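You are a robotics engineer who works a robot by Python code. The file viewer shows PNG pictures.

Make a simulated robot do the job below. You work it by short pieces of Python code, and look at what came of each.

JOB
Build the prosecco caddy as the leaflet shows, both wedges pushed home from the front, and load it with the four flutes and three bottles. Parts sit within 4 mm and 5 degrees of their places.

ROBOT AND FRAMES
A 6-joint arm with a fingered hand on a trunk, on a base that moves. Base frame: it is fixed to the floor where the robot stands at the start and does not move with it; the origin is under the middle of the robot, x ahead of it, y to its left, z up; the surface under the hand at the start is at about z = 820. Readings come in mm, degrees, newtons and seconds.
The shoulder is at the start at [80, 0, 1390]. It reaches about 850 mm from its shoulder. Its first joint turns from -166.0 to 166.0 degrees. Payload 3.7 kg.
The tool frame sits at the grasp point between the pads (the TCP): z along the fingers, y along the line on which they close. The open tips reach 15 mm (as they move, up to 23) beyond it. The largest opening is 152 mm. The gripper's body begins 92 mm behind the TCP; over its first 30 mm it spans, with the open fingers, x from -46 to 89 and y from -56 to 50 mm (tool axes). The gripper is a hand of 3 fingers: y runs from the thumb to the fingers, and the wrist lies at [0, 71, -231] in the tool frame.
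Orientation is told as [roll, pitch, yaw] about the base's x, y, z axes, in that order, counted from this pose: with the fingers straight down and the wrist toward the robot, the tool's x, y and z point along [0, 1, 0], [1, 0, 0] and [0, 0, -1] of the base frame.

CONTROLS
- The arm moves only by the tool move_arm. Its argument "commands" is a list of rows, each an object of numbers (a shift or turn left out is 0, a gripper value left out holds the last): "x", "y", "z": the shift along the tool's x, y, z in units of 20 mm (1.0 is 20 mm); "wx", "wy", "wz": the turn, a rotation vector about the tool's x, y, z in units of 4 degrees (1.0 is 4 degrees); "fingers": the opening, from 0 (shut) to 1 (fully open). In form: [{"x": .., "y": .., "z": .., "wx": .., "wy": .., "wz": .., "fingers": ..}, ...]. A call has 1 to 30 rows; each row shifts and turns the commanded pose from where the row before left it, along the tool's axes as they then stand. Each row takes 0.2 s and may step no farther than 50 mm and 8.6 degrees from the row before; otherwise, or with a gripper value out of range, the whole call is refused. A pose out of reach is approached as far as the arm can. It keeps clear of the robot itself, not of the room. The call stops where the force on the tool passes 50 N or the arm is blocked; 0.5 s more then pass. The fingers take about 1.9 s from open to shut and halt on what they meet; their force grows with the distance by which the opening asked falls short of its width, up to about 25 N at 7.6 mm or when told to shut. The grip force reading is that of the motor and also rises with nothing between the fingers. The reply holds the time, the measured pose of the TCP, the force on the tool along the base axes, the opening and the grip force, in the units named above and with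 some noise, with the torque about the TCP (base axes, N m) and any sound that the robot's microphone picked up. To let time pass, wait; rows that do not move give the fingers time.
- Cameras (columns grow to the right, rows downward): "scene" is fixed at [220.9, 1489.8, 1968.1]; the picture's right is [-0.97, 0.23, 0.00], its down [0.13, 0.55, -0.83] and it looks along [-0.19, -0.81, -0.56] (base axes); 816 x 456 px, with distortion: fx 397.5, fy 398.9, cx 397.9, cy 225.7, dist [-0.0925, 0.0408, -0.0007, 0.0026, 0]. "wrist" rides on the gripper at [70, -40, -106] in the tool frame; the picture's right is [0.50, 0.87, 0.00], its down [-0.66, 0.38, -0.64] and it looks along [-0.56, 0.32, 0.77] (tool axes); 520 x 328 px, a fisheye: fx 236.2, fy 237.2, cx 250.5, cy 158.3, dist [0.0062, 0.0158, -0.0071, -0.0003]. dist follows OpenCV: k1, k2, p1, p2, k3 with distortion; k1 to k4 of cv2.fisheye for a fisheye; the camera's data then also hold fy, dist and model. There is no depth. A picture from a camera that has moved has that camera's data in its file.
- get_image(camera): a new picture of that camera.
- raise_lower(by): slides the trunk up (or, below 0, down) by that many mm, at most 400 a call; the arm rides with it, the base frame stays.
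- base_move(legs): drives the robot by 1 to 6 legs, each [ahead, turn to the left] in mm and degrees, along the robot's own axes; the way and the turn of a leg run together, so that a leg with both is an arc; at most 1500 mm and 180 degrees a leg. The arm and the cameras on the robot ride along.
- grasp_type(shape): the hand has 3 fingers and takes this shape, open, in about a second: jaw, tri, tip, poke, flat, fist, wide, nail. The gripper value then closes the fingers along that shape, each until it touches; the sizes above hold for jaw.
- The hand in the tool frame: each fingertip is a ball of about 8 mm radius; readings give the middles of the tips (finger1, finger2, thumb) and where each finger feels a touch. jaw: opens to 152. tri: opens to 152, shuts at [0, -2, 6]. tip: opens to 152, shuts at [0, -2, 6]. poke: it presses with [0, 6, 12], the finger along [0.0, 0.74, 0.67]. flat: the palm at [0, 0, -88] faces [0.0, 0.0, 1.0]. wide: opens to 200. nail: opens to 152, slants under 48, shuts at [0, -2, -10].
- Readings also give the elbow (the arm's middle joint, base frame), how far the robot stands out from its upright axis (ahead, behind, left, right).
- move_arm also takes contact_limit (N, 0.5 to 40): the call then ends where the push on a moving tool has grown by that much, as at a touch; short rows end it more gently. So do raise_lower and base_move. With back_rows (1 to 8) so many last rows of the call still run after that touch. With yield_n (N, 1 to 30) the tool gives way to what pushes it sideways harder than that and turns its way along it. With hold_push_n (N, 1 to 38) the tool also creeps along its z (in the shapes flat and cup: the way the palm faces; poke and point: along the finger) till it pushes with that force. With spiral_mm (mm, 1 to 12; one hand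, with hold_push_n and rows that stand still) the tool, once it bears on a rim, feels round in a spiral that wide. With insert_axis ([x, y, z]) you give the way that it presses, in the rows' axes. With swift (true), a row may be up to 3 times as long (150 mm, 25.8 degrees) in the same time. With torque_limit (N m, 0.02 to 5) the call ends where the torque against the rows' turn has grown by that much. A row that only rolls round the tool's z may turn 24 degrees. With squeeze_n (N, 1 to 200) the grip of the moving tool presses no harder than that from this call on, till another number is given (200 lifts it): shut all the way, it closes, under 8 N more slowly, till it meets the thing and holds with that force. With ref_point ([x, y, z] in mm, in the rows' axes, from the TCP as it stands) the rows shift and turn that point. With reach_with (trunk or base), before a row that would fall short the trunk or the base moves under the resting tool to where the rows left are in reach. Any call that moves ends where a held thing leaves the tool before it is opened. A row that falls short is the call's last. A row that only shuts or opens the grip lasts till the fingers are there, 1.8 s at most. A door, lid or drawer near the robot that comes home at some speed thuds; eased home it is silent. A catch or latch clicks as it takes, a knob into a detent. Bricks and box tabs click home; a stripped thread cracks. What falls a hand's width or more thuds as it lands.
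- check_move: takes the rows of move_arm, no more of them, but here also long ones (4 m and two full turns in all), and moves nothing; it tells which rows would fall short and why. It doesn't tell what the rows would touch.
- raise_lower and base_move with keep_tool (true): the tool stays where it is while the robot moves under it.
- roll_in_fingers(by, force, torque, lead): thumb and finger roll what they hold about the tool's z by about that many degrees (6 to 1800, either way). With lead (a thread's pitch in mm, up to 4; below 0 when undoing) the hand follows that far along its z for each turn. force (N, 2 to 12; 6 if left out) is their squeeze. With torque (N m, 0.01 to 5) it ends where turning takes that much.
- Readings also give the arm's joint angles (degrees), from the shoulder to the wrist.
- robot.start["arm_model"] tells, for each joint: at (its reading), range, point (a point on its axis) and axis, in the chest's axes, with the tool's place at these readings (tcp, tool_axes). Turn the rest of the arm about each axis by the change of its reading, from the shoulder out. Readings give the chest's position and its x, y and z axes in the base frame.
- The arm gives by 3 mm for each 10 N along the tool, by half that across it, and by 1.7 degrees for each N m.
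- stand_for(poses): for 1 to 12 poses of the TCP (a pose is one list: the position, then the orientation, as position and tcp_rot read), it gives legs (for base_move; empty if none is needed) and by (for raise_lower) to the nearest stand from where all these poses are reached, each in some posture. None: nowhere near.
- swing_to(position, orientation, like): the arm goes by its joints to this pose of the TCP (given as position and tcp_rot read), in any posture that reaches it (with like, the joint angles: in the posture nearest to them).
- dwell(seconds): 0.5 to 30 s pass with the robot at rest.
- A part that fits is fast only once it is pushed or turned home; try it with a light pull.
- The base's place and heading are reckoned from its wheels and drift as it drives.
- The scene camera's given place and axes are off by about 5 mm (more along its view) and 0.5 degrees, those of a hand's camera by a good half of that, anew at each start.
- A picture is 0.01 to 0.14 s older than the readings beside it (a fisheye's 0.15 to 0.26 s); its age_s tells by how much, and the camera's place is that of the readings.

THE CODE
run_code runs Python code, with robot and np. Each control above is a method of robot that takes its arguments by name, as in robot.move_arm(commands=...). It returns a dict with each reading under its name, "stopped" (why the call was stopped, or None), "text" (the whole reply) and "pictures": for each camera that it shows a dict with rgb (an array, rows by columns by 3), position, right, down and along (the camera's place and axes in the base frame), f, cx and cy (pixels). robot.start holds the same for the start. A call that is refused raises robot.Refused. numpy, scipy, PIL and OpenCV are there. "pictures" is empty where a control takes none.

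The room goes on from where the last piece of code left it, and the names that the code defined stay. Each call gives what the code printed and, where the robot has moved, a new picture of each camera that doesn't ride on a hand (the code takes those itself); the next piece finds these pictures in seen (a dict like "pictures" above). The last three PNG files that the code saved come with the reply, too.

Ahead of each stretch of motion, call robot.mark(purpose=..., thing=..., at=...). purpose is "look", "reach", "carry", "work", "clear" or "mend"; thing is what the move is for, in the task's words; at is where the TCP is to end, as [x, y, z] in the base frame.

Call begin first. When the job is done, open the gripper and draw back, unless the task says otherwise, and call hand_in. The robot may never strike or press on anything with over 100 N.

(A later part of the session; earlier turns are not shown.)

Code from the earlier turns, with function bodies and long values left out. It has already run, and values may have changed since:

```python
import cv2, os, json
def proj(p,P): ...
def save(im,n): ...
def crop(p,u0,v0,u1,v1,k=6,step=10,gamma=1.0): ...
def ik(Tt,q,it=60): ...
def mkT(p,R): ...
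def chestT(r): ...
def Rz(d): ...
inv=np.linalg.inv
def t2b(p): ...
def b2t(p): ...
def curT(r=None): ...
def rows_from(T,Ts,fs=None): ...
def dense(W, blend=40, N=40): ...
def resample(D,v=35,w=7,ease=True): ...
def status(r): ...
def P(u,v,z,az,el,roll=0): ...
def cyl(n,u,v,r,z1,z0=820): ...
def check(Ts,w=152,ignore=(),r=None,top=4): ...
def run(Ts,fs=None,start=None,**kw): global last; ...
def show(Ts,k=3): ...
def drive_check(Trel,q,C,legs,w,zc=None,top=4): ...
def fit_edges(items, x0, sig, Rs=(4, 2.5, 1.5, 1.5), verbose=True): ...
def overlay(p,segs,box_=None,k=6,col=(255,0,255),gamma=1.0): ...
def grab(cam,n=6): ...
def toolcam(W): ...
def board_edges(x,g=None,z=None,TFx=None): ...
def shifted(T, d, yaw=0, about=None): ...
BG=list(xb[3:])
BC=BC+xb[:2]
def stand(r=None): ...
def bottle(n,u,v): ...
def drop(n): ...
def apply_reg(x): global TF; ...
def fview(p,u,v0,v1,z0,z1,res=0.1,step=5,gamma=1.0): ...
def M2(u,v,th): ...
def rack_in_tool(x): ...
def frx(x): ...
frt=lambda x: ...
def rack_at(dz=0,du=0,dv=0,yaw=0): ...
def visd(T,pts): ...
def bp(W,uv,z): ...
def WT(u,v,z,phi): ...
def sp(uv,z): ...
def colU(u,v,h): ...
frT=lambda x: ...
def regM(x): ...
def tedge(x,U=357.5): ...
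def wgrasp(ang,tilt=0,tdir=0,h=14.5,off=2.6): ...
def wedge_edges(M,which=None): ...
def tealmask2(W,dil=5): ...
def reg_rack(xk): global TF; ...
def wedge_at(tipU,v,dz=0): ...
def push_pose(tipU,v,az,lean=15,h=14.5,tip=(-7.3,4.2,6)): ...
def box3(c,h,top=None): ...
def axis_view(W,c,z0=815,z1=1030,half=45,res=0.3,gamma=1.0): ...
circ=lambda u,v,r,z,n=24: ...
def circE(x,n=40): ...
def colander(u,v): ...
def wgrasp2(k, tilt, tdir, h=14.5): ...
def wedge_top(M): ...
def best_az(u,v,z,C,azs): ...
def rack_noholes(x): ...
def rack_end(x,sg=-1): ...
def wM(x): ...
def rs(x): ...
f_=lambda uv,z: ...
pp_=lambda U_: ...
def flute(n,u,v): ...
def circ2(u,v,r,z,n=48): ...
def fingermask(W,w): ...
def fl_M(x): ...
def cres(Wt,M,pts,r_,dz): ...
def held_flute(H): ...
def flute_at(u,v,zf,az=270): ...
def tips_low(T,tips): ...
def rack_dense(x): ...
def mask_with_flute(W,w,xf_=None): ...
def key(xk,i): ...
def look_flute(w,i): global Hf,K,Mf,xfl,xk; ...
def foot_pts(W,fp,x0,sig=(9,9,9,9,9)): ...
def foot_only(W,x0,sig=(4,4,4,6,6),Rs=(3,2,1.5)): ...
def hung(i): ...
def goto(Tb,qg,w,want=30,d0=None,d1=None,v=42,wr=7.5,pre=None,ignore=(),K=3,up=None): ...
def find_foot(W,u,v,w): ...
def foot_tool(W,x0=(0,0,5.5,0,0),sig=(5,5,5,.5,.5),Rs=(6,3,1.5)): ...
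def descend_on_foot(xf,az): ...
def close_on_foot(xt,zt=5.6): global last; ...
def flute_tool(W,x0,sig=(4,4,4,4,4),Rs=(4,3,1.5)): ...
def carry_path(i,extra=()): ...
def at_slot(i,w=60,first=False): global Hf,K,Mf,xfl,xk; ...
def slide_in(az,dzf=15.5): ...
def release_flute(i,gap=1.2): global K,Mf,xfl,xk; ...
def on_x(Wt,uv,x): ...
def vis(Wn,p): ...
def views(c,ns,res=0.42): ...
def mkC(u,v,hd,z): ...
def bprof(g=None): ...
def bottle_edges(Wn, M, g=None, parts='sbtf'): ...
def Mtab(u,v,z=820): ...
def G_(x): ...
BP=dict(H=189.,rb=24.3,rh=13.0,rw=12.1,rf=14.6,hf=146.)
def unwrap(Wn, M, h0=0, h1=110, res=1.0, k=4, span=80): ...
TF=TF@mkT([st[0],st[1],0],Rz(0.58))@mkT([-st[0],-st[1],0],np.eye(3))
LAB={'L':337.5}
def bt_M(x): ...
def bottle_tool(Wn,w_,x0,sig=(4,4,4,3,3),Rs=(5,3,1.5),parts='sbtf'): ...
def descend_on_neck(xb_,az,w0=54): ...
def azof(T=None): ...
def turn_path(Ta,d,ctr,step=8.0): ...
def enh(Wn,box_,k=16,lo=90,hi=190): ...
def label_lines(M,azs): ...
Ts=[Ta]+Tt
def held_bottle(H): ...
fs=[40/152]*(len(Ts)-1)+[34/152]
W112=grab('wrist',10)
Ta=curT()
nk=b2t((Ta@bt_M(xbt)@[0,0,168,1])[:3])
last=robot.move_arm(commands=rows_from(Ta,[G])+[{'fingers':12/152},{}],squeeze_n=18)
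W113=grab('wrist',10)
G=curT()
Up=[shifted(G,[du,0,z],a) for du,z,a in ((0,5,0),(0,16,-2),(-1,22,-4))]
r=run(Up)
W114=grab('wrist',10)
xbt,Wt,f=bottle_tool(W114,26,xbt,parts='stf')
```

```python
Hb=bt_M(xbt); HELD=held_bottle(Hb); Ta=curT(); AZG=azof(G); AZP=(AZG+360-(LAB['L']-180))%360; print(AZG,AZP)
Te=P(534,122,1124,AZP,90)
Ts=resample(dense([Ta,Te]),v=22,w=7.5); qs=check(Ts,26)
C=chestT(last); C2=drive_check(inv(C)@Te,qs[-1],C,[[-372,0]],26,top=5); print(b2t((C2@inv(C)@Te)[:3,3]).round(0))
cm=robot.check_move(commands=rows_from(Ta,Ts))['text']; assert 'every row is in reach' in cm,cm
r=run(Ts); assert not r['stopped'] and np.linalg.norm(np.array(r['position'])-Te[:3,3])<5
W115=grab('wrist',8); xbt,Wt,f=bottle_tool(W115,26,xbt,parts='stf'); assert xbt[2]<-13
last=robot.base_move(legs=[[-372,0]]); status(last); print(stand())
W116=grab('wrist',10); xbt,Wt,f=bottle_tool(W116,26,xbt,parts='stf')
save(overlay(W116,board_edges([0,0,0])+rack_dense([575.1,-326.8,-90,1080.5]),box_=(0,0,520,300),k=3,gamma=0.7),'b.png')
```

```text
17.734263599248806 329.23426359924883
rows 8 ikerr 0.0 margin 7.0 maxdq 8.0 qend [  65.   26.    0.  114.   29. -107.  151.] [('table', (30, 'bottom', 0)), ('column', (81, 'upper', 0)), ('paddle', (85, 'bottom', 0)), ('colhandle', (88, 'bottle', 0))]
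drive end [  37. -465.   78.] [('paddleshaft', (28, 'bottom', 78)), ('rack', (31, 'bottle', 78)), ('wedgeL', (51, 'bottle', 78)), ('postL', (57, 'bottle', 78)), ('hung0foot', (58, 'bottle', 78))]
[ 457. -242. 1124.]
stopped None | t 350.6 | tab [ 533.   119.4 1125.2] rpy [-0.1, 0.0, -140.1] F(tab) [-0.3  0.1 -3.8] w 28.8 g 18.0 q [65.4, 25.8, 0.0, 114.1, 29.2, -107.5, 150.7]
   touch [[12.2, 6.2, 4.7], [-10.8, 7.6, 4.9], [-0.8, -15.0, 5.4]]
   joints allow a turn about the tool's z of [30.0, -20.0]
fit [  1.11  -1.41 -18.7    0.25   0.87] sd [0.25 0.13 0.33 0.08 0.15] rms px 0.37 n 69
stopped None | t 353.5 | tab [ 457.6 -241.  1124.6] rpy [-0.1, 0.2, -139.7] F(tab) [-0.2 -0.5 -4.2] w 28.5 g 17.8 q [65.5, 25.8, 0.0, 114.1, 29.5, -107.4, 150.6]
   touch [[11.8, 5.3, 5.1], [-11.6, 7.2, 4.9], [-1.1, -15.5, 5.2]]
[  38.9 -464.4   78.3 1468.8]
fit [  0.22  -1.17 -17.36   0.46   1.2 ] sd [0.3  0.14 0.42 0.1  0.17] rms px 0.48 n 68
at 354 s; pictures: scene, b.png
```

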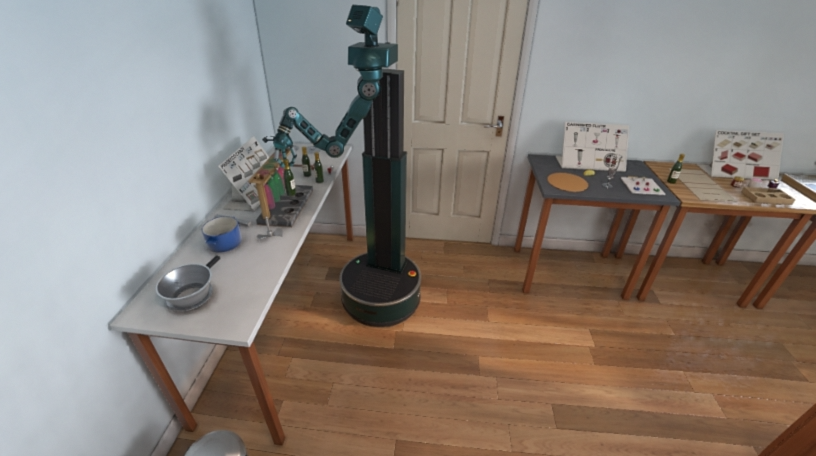

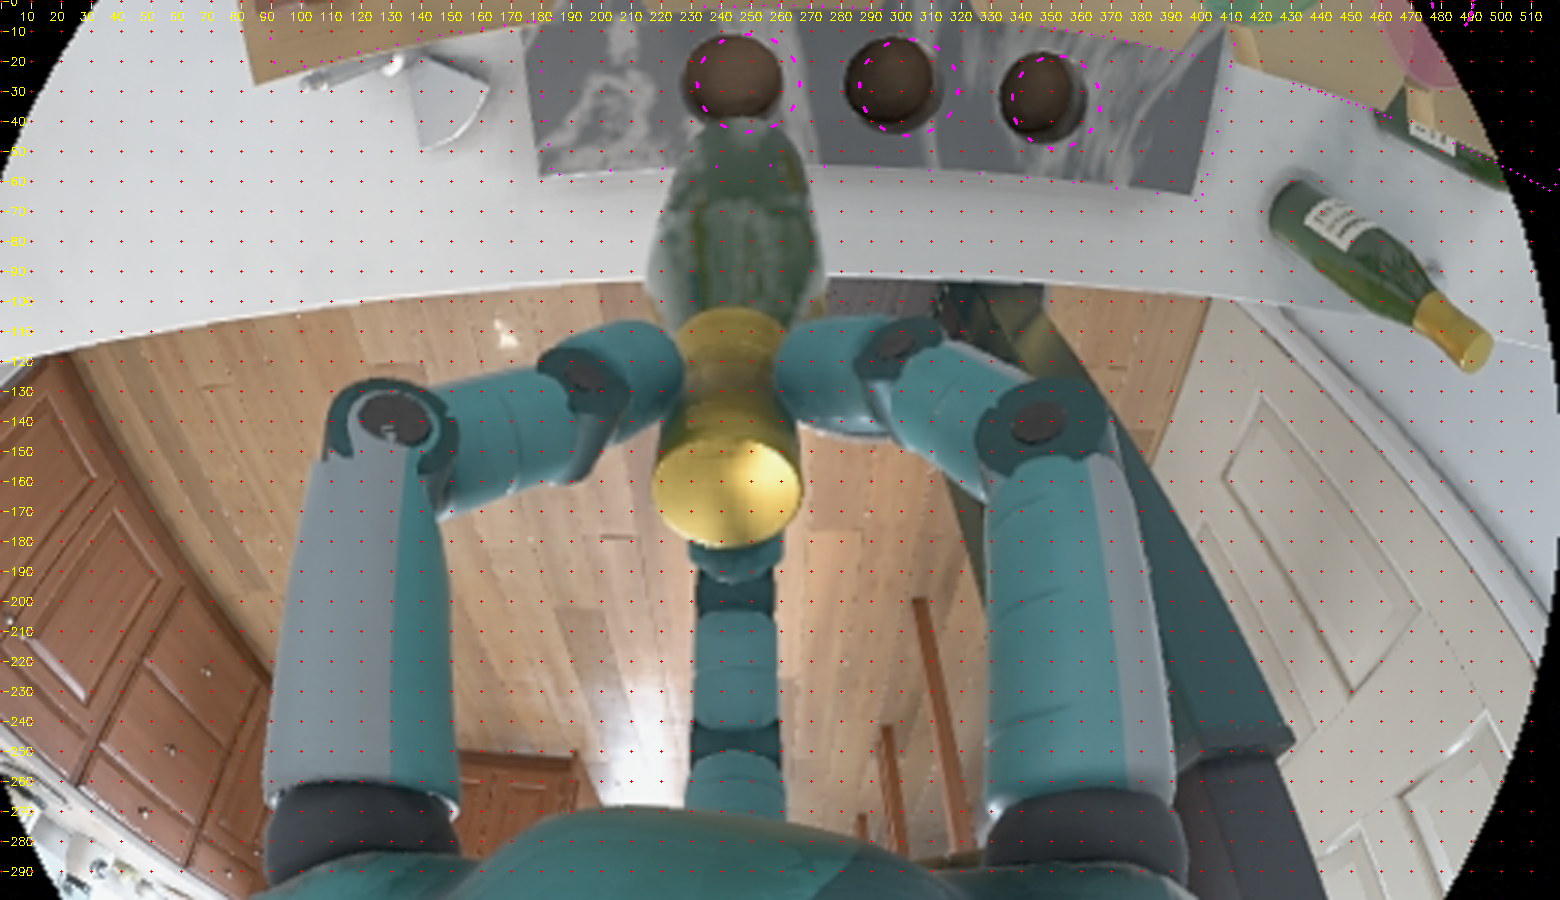

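```python
def board_front(x):
    M=TF@mkT([BC[0]+x[0],BC[1]+x[1],x[3]],Rz(x[2])); f=lambda a,b:(M@[a,b,0,1])[:3]; hu,hv,su,sv,sh,pu,pv,pr=BG
    E=[(f(-hu,-hv+4),f(-hu,hv-4),50),(f(-hu+4,-hv),f(-15,-hv),10),(f(-hu+4,hv),f(-15,hv),10)]
    for k in(-1,0,1):
        for t in np.radians(np.arange(0,360,10)): E.append((f(pu+pr*np.cos(t-.05),k*pv+pr*np.sin(t-.05)),f(pu+pr*np.cos(t+.05),k*pv+pr*np.sin(t+.05)),1))
    return E
def pocket(x,i): return (mkT([BC[0]+x[0],BC[1]+x[1],x[3]],Rz(x[2]))@[BG[5],(1-i)*BG[6],0,1])[:3]
def mask_with_bottle(Wn,w_,x):
    m=(~fingermask(Wn,w_)).astype(np.uint8); p=toolcam(Wn); M=bt_M(x); pr=bprof()
    for h_ in np.arange(0,190,6):
        r_=np.interp(h_,pr[:,0],pr[:,1])+2.5; t=np.linspace(0,2*np.pi,24,endpoint=False)
        cv2.fillPoly(m,[proj(p,(np.c_[r_*np.cos(t),r_*np.sin(t),np.full(24,h_),np.ones(24)]@M.T)[:,:3]).round().astype(np.int32)],1)
    return m==0
W116['_ok']=mask_with_bottle(W116,26,xbt)
xbd=fit_edges([(W116,board_front)],[0,8,0,857],[6,6,1.5,3],Rs=(4,3,2,1.5))
xb2,Wt,f=bottle_tool(W116,26,xbt,parts='sbtf',Rs=(3,1.5))
Mb=inv(TF)@curT()@bt_M(xb2); print(Mb[:3,3].round(1),np.degrees(Mb[:2,2]).round(2),pocket(xbd,0).round(1))
save(overlay(W116,board_front(xbd)+bottle_edges(W116,curT()@bt_M(xb2)),box_=(165,0,415,110),k=6,gamma=0.7),'b.png')
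```

```text
fit [  0.39   7.93   0.38 856.67] sd [0.1  0.12 0.06 0.3 ] rms px 0.29 n 157
fit [  0.41  -1.24 -17.61   0.27   0.92] sd [0.27 0.13 0.4  0.06 0.1 ] rms px 0.48 n 81
[ 461.7 -240.2  953.2] [-0.95  0.01] [ 483.3 -235.7  856.7]
at 354 s; pictures: b.png
```

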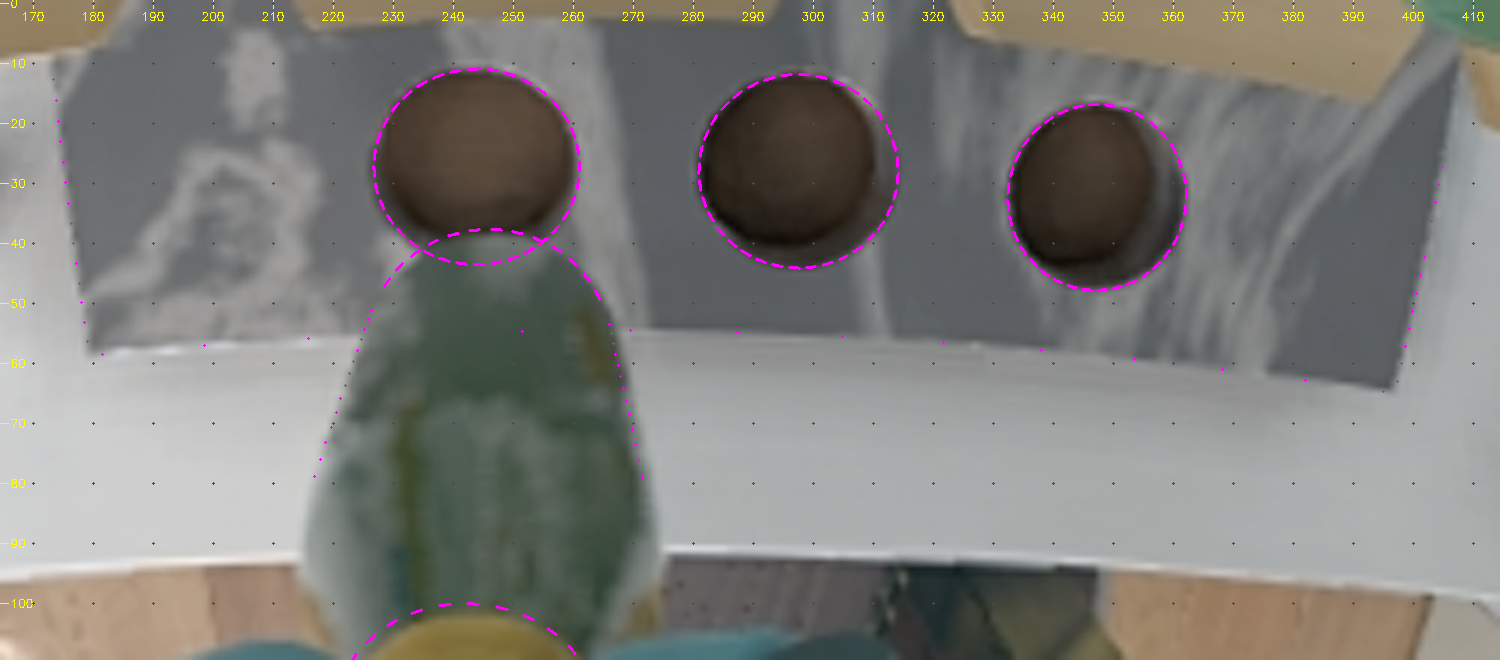

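```python
apply_reg(xbd); xbt=xb2; Hb=bt_M(xbt); HELD=held_bottle(Hb); PK=[pocket([0,0,0,856.5],i) for i in range(3)]
def bottle_at(u,v,zb,az):
    T=P(u,v,zb+170,az,90); b=b2t((T@Hb)[:3,3]); return shifted(T,np.array([u,v,zb])-b)
AZP=azof()+0.0; print(AZP)
Ta=curT(); Te=bottle_at(PK[0][0],PK[0][1],864,329.2)
Ts=resample(dense([Ta,shifted(Te,[-8,0,40]),Te],blend=25),v=18,w=5); check(Ts,28); show(Ts,1)
cm=robot.check_move(commands=rows_from(Ta,Ts))['text']; assert 'every row is in reach' in cm,cm
r=run(Ts)
def over_pocket(i):
    global xbt,Hb,xbd,Mb,PKm
    Wn=grab('wrist',10); xbt,Wt,f=bottle_tool(Wn,27,xbt,parts='sbtf',Rs=(2,1.5)); Hb=bt_M(xbt)
    Wn['_ok']=mask_with_bottle(Wn,27,xbt); xbd=fit_edges([(Wn,board_front)],[0,0,0,856.5],[4,4,1,2],Rs=(3,2,1.5))
    Mb=inv(TF)@curT()@Hb; PKm=pocket(xbd,i); print('bottom',Mb[:3,3].round(1),'tilt',np.degrees(Mb[:2,2]).round(2),'pocket',PKm.round(1))
    save(overlay(Wn,board_front(xbd)+bottle_edges(Wn,curT()@Hb),box_=(140,0,400,130),k=6,gamma=0.7),'b.png'); return Wn
W117=over_pocket(0)
```

```text
stand [  37.6 -469.    77.9 1468.8]
329.15095769881646
rows 8 ikerr 0.0 margin 9.0 maxdq 3.0 qend [ 65.  21.   0.  99.  28. -91. 141.] [('board', (7, 'bottom', 7)), ('rack', (15, 'thumbbase', 7)), ('hung1foot', (27, 'fingerbase', 7)), ('hung0foot', (30, 'thumbbase', 7))]
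[[459, -248, 1119], [462, -247, 1108], [466, -245, 1093], [470, -244, 1079], [474, -244, 1064], [477, -243, 1049], [478, -243, 1040], [479, -243, 1035]]
stopped None | t 355.6 | tab [ 479.4 -242.6 1033.7] rpy [-0.1, 0.1, -139.7] F(tab) [-0.8 -0.2 -3.9] w 28.4 g 17.9 q [65.5, 20.9, 0.0, 99.6, 28.0, -90.4, 141.2]
   touch [[12.3, 6.2, 5.5], [-11.5, 6.9, 5.2], [-1.4, -14.8, 5.4]]
   joints allow a turn about the tool's z of [30.0, -50.0]
fit [  0.83  -1.2  -17.78   0.1    0.09] sd [0.27 0.14 0.39 0.27 0.24] rms px 0.52 n 41
fit [  0.42  -0.31   0.2  854.92] sd [0.32 0.21 0.16 0.3 ] rms px 0.72 n 61
bottom [ 481.1 -241.5  862.5] tilt [-0.1  -0.17] pocket [ 483.6 -243.8  854.9]
at 356 s; pictures: scene, b.png
```

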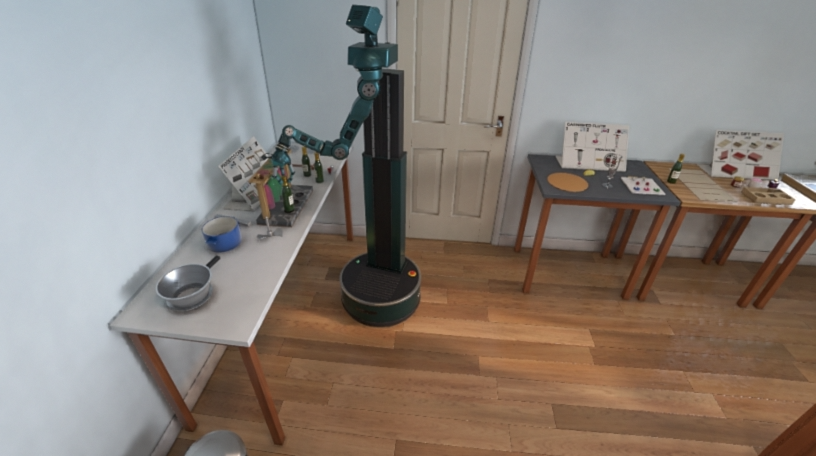

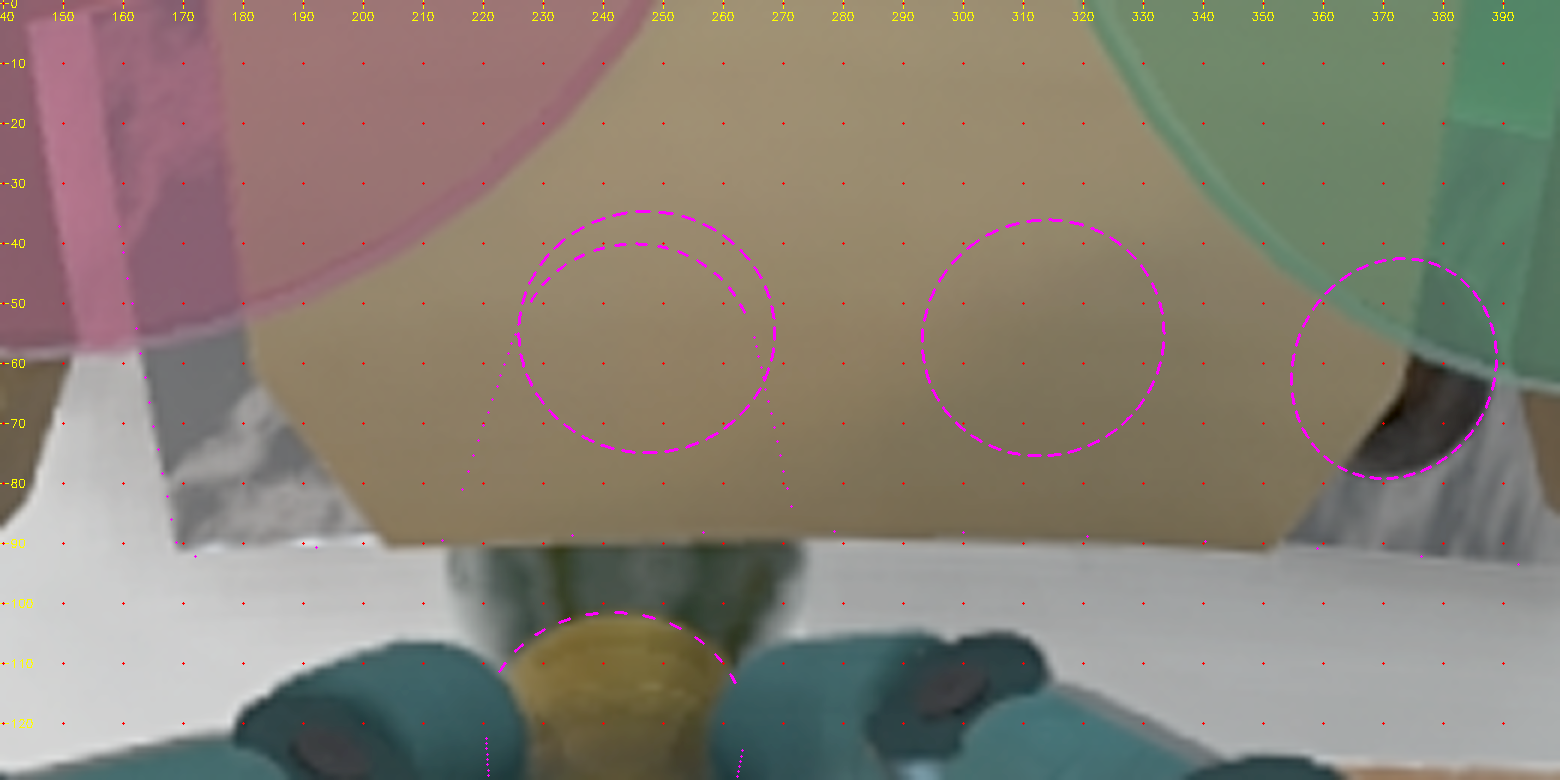

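```python
xbt=xb2.copy(); xbt[4]-=0.25; xbt[3]-=0.2; Hb=bt_M(xbt); HELD=held_bottle(Hb)
def insert(i,zend=829,lim=3.0,d=None):
    Ta=curT(); b=b2t((Ta@Hb)[:3,3]); d=PK[i][:2]-b[:2] if d is None else np.array(d); print('bottom',b.round(1),'shift',d.round(1))
    zs=np.r_[b[2]-1,b[2]-3.5,np.arange(b[2]-7,zend-1,-4.5)]
    Ts=[shifted(Ta,[d[0]*(0.7 if k==0 else 1),d[1]*(0.7 if k==0 else 1),z-b[2]]) for k,z in enumerate(zs)]; check(Ts,28,ignore=('board','table'))
    r=run(Ts,contact_limit=lim); print('bottom now',b2t((curT()@Hb)[:3,3]).round(1),r['fingertips'],r['ft_torque']); return r
r=insert(0)
```

```text
bottom [ 482.3 -242.3  862.3] shift [ 1.1 -1.1]
rows 9 ikerr 0.0 margin 25.0 maxdq 1.0 qend [ 66.  19.   0.  94.  28. -84. 138.] [('hung0foot', (6, 'camera', 8)), ('rack', (10, 'camera', 8)), ('hung1foot', (11, 'camera', 8)), ('wedgeL', (39, 'thumbbase', 0))]
stopped None | t 357.9 | tab [ 479.5 -244.6 1001. ] rpy [-0.1, 0.1, -139.7] F(tab) [ 0.2 -0.7 -4.2] w 28.3 g 17.9 q [65.7, 19.1, 0.0, 94.6, 28.2, -84.5, 137.9]
   touch [[12.5, 5.8, 4.6], [-11.4, 7.1, 5.3], [-0.6, -15.1, 5.2]]
   joints allow a turn about the tool's z of [30.0, -60.0]
bottom now [ 482.4 -244.3  829.6] [[16.0, 8.8, 5.1], [-15.7, 8.6, 5.5], [0.2, -19.7, 4.9]] [-0.01, 0.03, 0.0]
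at 358 s; pictures: scene
```

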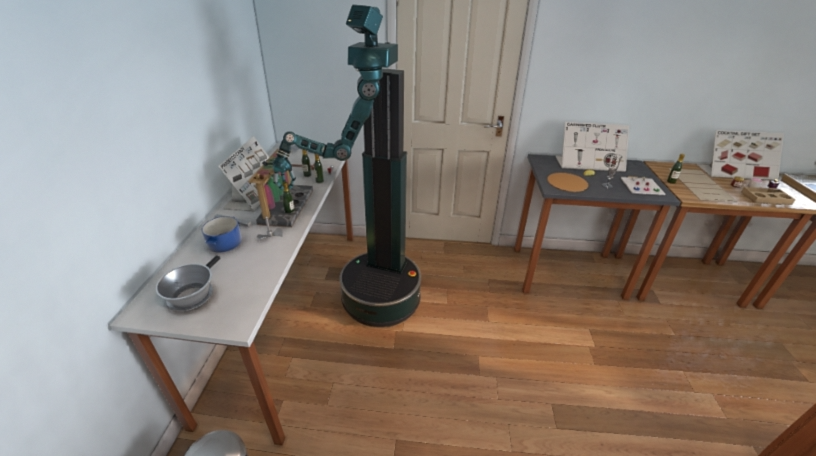

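```python
def floor_e(x):
    E=[]
    for i,ts in ((1,np.arange(200,331,10)),(2,np.arange(200,331,10))):
        for t in np.radians(ts): E.append((t2b([PK[i][0]+26.35*np.cos(t-.05),PK[i][1]+26.35*np.sin(t-.05),x[0]]),t2b([PK[i][0]+26.35*np.cos(t+.05),PK[i][1]+26.35*np.sin(t+.05),x[0]]),1))
    return E
for z0 in (832,826): xz=fit_edges([(W116,floor_e)],[z0],[8],Rs=(2.5,1.5))
save(overlay(W116,floor_e(xz),box_=(270,0,380,60),k=12,gamma=0.5),'a.png')
W118=grab('wrist',8); save(crop(W118,0,0,520,328,2,50,0.8),'b.png')
```

```text
fit [834.37] sd [0.59] rms px 0.34 n 24
fit [834.23] sd [0.6] rms px 0.33 n 24
at 358 s; pictures: a.png, b.png
```

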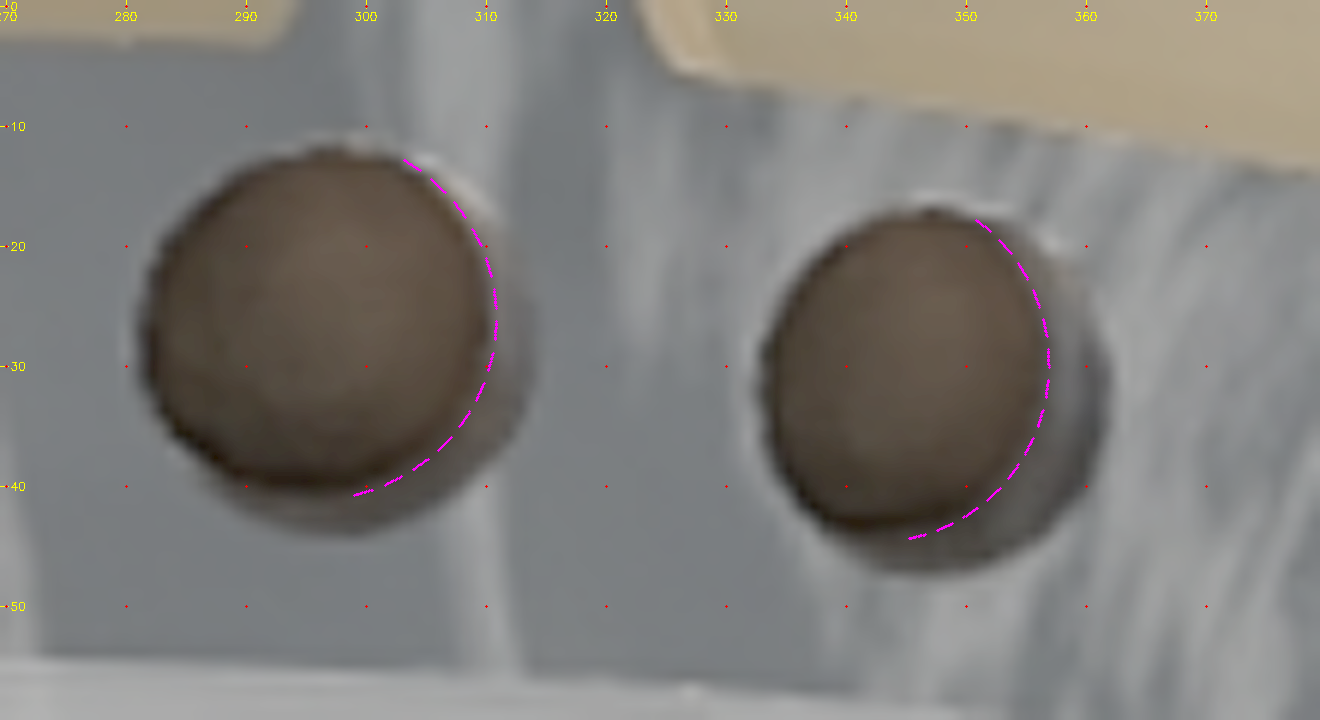

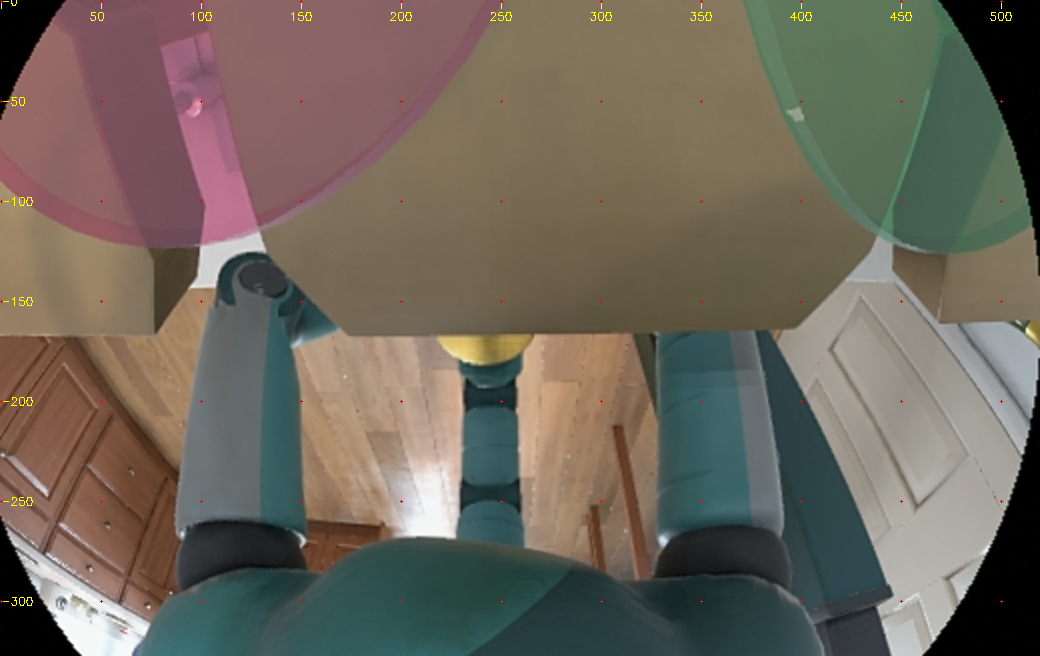

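```python
Ta=curT(); r=run([shifted(Ta,[0.4,0,-z]) for z in (1.5,3,4.5,6)],contact_limit=2.5); print(r['fingertips'],r['ft_torque'])
```

```text
stopped stopped in row 4: the force on the tool changed by as much as was asked; the commanded pose now lies on the row's line, as far along as the tool got | t 359.2 | tab [ 481.4 -244.6  999.1] rpy [-0.1, 0.2, -139.7] F(tab) [ 0.5 -0.8 -3.2] w 28.4 g 18.4 q [65.7, 19.1, 0.0, 94.1, 28.2, -84.0, 137.7]
   touch [[11.9, 5.6, 4.9], [-11.7, 7.4, 4.6], [-1.4, -15.0, 4.0]]
   joints allow a turn about the tool's z of [30.0, -60.0]
   stopped in row 4 the force on the tool changed by as much as was asked; the commanded pose now lies on the row's line, as far along as the tool got
[[16.0, 8.8, 5.1], [-15.7, 8.6, 5.5], [0.2, -19.7, 4.9]] [0.0, -0.02, -0.01]
at 359 s; pictures: scene
```

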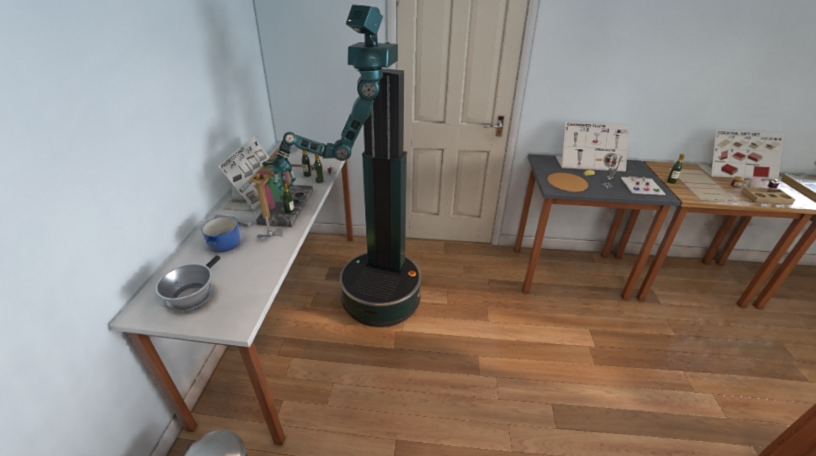

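```python
W116['_ok']=fingermask(W116,26)
xR1=fit_edges([(W116,lambda x:bottle_edges(W116,Mtab(x[0],x[1]),parts='stf'))],[426,-638],[4,4],Rs=(4,2,1.5))
for n in (92,95): 
    pass
TFn=TF.copy()
save(np.vstack([unwrap(W116,Mtab(*xR1))]),'a.png')
save(overlay(W116,bottle_edges(W116,Mtab(*xR1))+bottle_edges(W116,Mtab(528,-710)),box_=(410,20,520,135),k=8,gamma=0.7),'b.png')
C=chestT(last); sh=b2t((C@[80,0,0,1])[:3]); print(sh.round(0))
for nm,u,v in (('R1',426,-638),('R2',528,-710)):
    for az in (240,245,250,255,300,315,325,335):
        q0=np.array([115,30,0,80,25,-85,140.]); print(nm,az,[(lambda s:(s[0].round(0).astype(int).tolist(),round(s[1],1)))(ik(inv(C)@P(u,v,z,az,90),q0)) for z in (1042,994)])
```

```text
fit [ 429.35 -640.43] sd [0.15 0.27] rms px 0.38 n 80
[  54. -391. 1469.]
R1 240 [([112, 18, 0, 106, 3, -84, 172], np.float64(16.9)), ([112, 15, 0, 99, 3, -74, 172], np.float64(15.0))]
R1 245 [([113, 18, 0, 106, 7, -84, 171], np.float64(0.0)), ([113, 15, 0, 99, 7, -75, 170], np.float64(0.0))]
R1 250 [([114, 18, 0, 105, 10, -85, 167], np.float64(0.0)), ([114, 16, 0, 99, 11, -76, 165], np.float64(0.0))]
R1 255 [([115, 19, 0, 105, 14, -86, 162], np.float64(0.0)), ([115, 16, 0, 98, 14, -77, 159], np.float64(0.0))]
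R1 300 [([120, 25, 0, 95, 39, -102, 122], np.float64(0.0)), ([120, 22, 0, 88, 38, -95, 116], np.float64(0.0))]
R1 315 [([121, 28, 0, 90, 43, -109, 110], np.float64(0.0)), ([121, 26, 0, 83, 41, -102, 104], np.float64(0.0))]
R1 325 [([121, 30, 0, 86, 44, -114, 102], np.float64(0.0)), ([121, 28, 0, 79, 42, -108, 95], np.float64(0.0))]
R1 335 [([120, 32, 0, 82, 45, -115, 94], np.float64(22.6)), ([120, 30, 0, 75, 42, -113, 87], np.float64(0.0))]
R2 240 [([112, 39, 0, 69, 3, -68, 172], np.float64(12.8)), ([112, 38, 0, 61, 3, -59, 172], np.float64(10.5))]
R2 245 [([113, 39, 0, 69, 7, -68, 170], np.float64(0.0)), ([113, 38, 0, 60, 8, -59, 168], np.float64(0.0))]
R2 250 [([114, 39, 0, 68, 11, -69, 164], np.float64(0.0)), ([114, 38, 0, 60, 12, -60, 162], np.float64(0.0))]
R2 255 [([114, 40, 0, 68, 15, -70, 158], np.float64(0.0)), ([114, 39, 0, 59, 16, -61, 155], np.float64(0.0))]
R2 300 [([119, 49, 0, 49, 38, -84, 110], np.float64(0.0)), ([119, 51, 0, 35, 39, -74, 102], np.float64(0.0))]
R2 315 [([119, 55, 0, 36, 40, -88, 94], np.float64(0.0)), ([119, 67, 0, 2, 43, -68, 76], np.float64(6.7))]
R2 325 [([119, 65, 0, 13, 40, -85, 78], np.float64(0.1)), ([119, 66, 0, 2, 40, -77, 71], np.float64(20.2))]
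R2 335 [([119, 70, 0, 4, 38, -87, 68], np.float64(15.2)), ([119, 66, 0, 2, 37, -83, 64], np.float64(31.0))]
at 359 s; pictures: a.png, b.png
```

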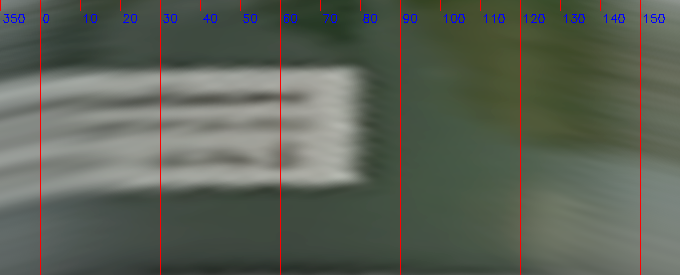

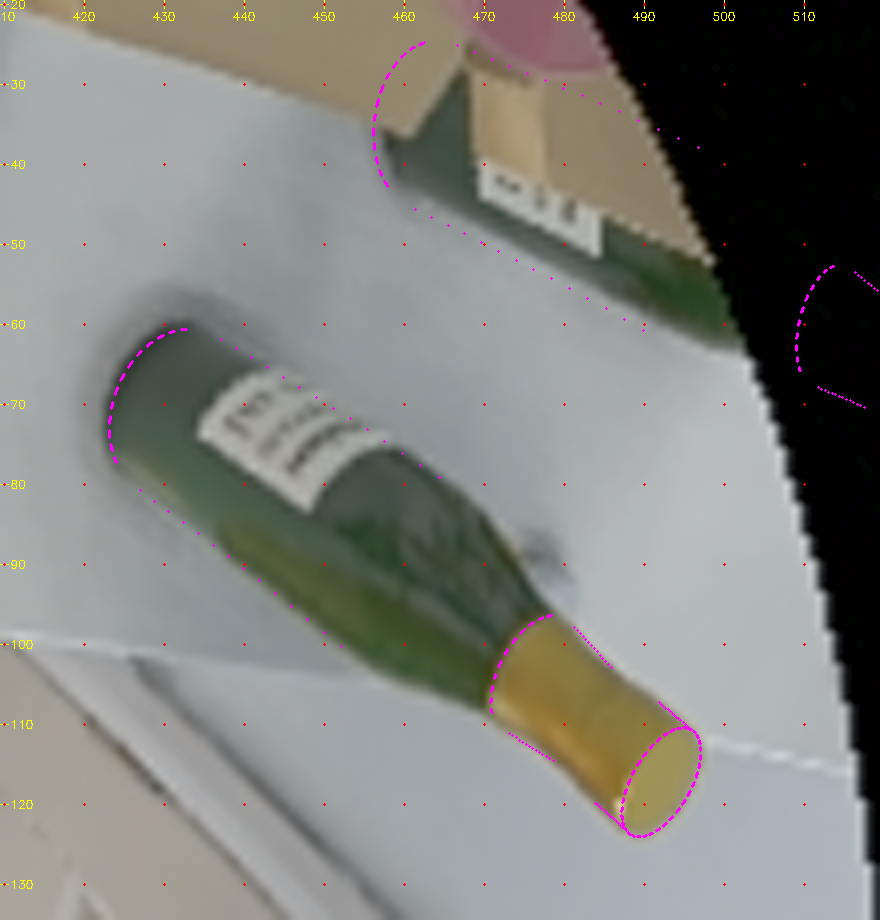

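```python
HELD=[]; LAB['R1']=23.
def placed(i): cyl('pk%d'%i,PK[i][0],PK[i][1],26,966); cyl('pk%dneck'%i,PK[i][0],PK[i][1],13,1017)
placed(0); drop('bottleR1'); bottle('bottleR1',429.4,-640.4)
Ta=curT(); Tg=P(429.4,-640.4,1042,249,90)
D=dense([shifted(Ta,[0,0,4]),shifted(Ta,[-2,0,52]),P(448,-340,1062,312,90),P(430,-600,1056,255,90),Tg],blend=[18,80,25])
Ts=[Ta,shifted(Ta,[0,0,4])]+resample(D,v=34,w=7.5); ws=[41,41,41,41]+list(np.linspace(43,54,len(Ts)-4))
qs=check(Ts,np.array(ws),top=6); show(Ts,1); print(qs[::3].round(0))
tw=turn_path(P(429.4,-640.4,993.5,249,90),74,[429.4,-640.4,990])
cm=robot.check_move(commands=rows_from(Ta,Ts+[P(429.4,-640.4,993.5,249,90)]+tw[2::4]+tw[-1:])[:30])['text']; print(len(Ts),cm)
```

```text
rows 18 ikerr 0.0 margin 5.0 maxdq 6.0 qend [114.  19.   0. 104.  10. -84. 167.] [('hung0foot', (5, 'camera', 0)), ('pk0neck', (5, 'thumb', 2)), ('rack', (9, 'camera', 0)), ('hung1foot', (10, 'camera', 0)), ('pk0', (18, 'finger', 0)), ('bottleR1neck', (21, 'finger', 16))]
[[481, -245, 999], [481, -245, 1003], [481, -245, 1016], [480, -245, 1039], [471, -269, 1054], [462, -299, 1057], [454, -329, 1059], [449, -360, 1060], [445, -392, 1061], [442, -423, 1060], [440, -455, 1059], [438, -486, 1059], [436, -518, 1058], [434, -549, 1057], [431, -581, 1056], [430, -612, 1052], [430, -631, 1045], [429, -640, 1042]]
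[[ 66.  19.   0.  94.  28. -84. 138.]
 [ 66.  21.   0. 100.  28. -91. 141.]
 [ 76.  16.   0. 114.  25. -97. 149.]
 [ 89.  13.   0. 119.  21. -96. 155.]
 [101.  14.   0. 117.  16. -93. 161.]
 [111.  18.   0. 109.  11. -88. 167.]]
18 every row is in reach
fingertips at the last pose, as now bent (base frame): [[196.0, -753.0, 990.0], [178.0, -726.0, 990.0], [211.0, -723.0, 990.0]]
at 359 s; pictures: scene
```

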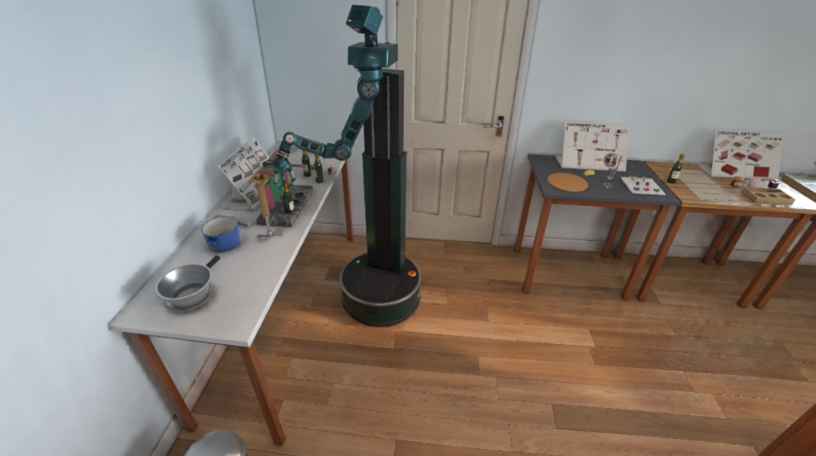

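```python
robot.mark(purpose='clear',thing='left bottle, standing in its pocket',at=Ts[3][:3,3].round(0).tolist())
last=robot.move_arm(commands=[{'fingers':41/152}]); status(last); print(last['fingertips'])
assert not any(last.get('touch') or [None])
robot.mark(purpose='reach',thing='nearer right bottle',at=t2b([429.4,-640.4,993.5]).round(0).tolist())
r=run(Ts[1:],[w_/152 for w_ in ws[1:]],start=Ta); print(r['fingertips'])
W119=grab('wrist',10); W119['_ok']=fingermask(W119,r['width'])
xR1=fit_edges([(W119,lambda x:bottle_edges(W119,Mtab(*x),parts='stf'))],[429.4,-640.4,821.5],[5,5,2],Rs=(7,4,2,1.5))
save(overlay(W119,bottle_edges(W119,Mtab(*xR1))+bottle_edges(W119,Mtab(*PK[0][:2],826.5)),box_=(0,0,520,300),k=3,gamma=0.8),'b.png')
```

```text
stopped None | t 360.6 | tab [ 481.5 -244.6  998.9] rpy [-0.1, 0.2, -139.7] F(tab) [-1.   0.1  0.1] w 40.8 g 0.1 q [65.7, 19.2, 0.0, 94.0, 28.3, -83.9, 137.6]
   mean force [0.0, 0.02, -0.18]
   joints allow a turn about the tool's z of [30.0, -60.0]
[[24.1, 14.3, 6.4], [-24.4, 13.9, 5.9], [0.0, -27.8, 6.1]]
stopped None | t 364.6 | tab [ 427.6 -639.9 1042.9] rpy [0.5, -0.1, 140.0] F(tab) [-0.5 -0.2  0. ] w 52.9 g 0.0 q [113.8, 18.9, 0.0, 104.8, 9.2, -84.8, 167.4]
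   joints allow a turn about the tool's z of [0.0, -70.0]
[[29.4, 16.9, 5.0], [-29.8, 16.8, 7.0], [0.1, -35.4, 6.1]]
fit [ 427.46 -642.44  821.3 ] sd [0.07 0.24 0.47] rms px 0.55 n 71
at 365 s; pictures: scene, b.png
```

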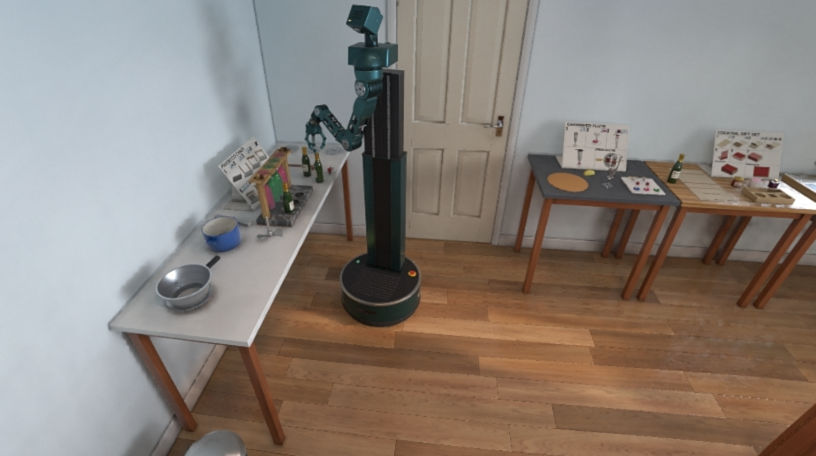

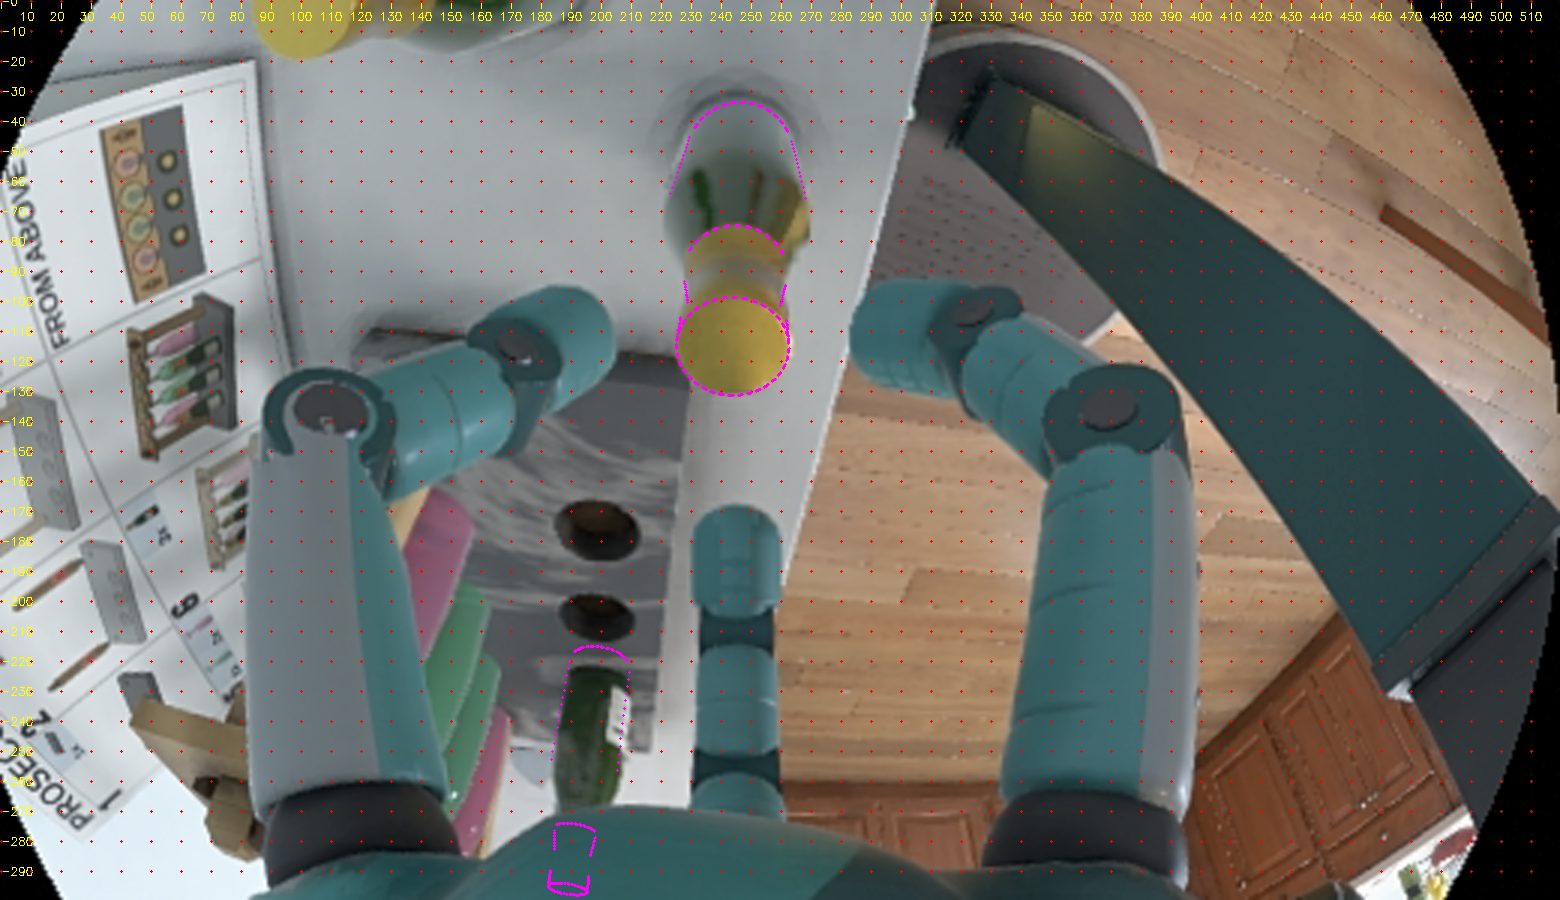

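```python
def body_edges(Wn,M,h0=36,h1=96):
    c=(inv(M)@np.r_[Wn['position'],1])[:3]; D=np.hypot(*c[:2]); a=np.arctan2(c[1],c[0]); X=lambda t,h_:(M@[BP['rb']*np.cos(t),BP['rb']*np.sin(t),h_,1])[:3]
    return [(X(a+sg*np.arccos(BP['rb']/D),h0),X(a+sg*np.arccos(BP['rb']/D),h1),14) for sg in(-1,1)]
Wc=dict(W119); Wc.pop('_ok')
xp=fit_edges([(Wc,lambda x:body_edges(Wc,Mtab(x[0],x[1],826.5)))],PK[0][:2],[3,.5],Rs=(2,1.5))
save(unwrap(W119,Mtab(xp[0],xp[1],826.5)),'a.png')
W120=descend_on_neck(xR1,249)
xbt,Wt,f=bottle_tool(W120,36,[0.5,-0.8,-16,0,0],parts='stf')
save(overlay(Wt,f(xbt),box_=(160,20,330,220),k=4,gamma=0.8),'b.png')
```

```text
fit [ 480.85 -243.57] sd [0.29 0.57] rms px 0.68 n 27
stopped None | t 366.0 | tab [ 427.7 -640.4  992.9] rpy [-0.2, 0.2, 140.1] F(tab) [-0.5  0.9  1.1] w 37.9 g 0.1 q [114.3, 16.0, 0.0, 97.6, 10.4, -74.8, 165.5]
   touch [None, [-10.7, 6.5, 5.5], None]
   joints allow a turn about the tool's z of [0.0, -90.0]
[[19.5, 11.2, 4.6], [-17.7, 9.1, 4.0], [0.2, -25.3, 4.4]]
fit [  0.97  -0.24 -17.03  -0.37  -0.29] sd [0.27 0.15 0.39 0.1  0.18] rms px 0.56 n 67
at 366 s; pictures: scene, a.png, b.png
```

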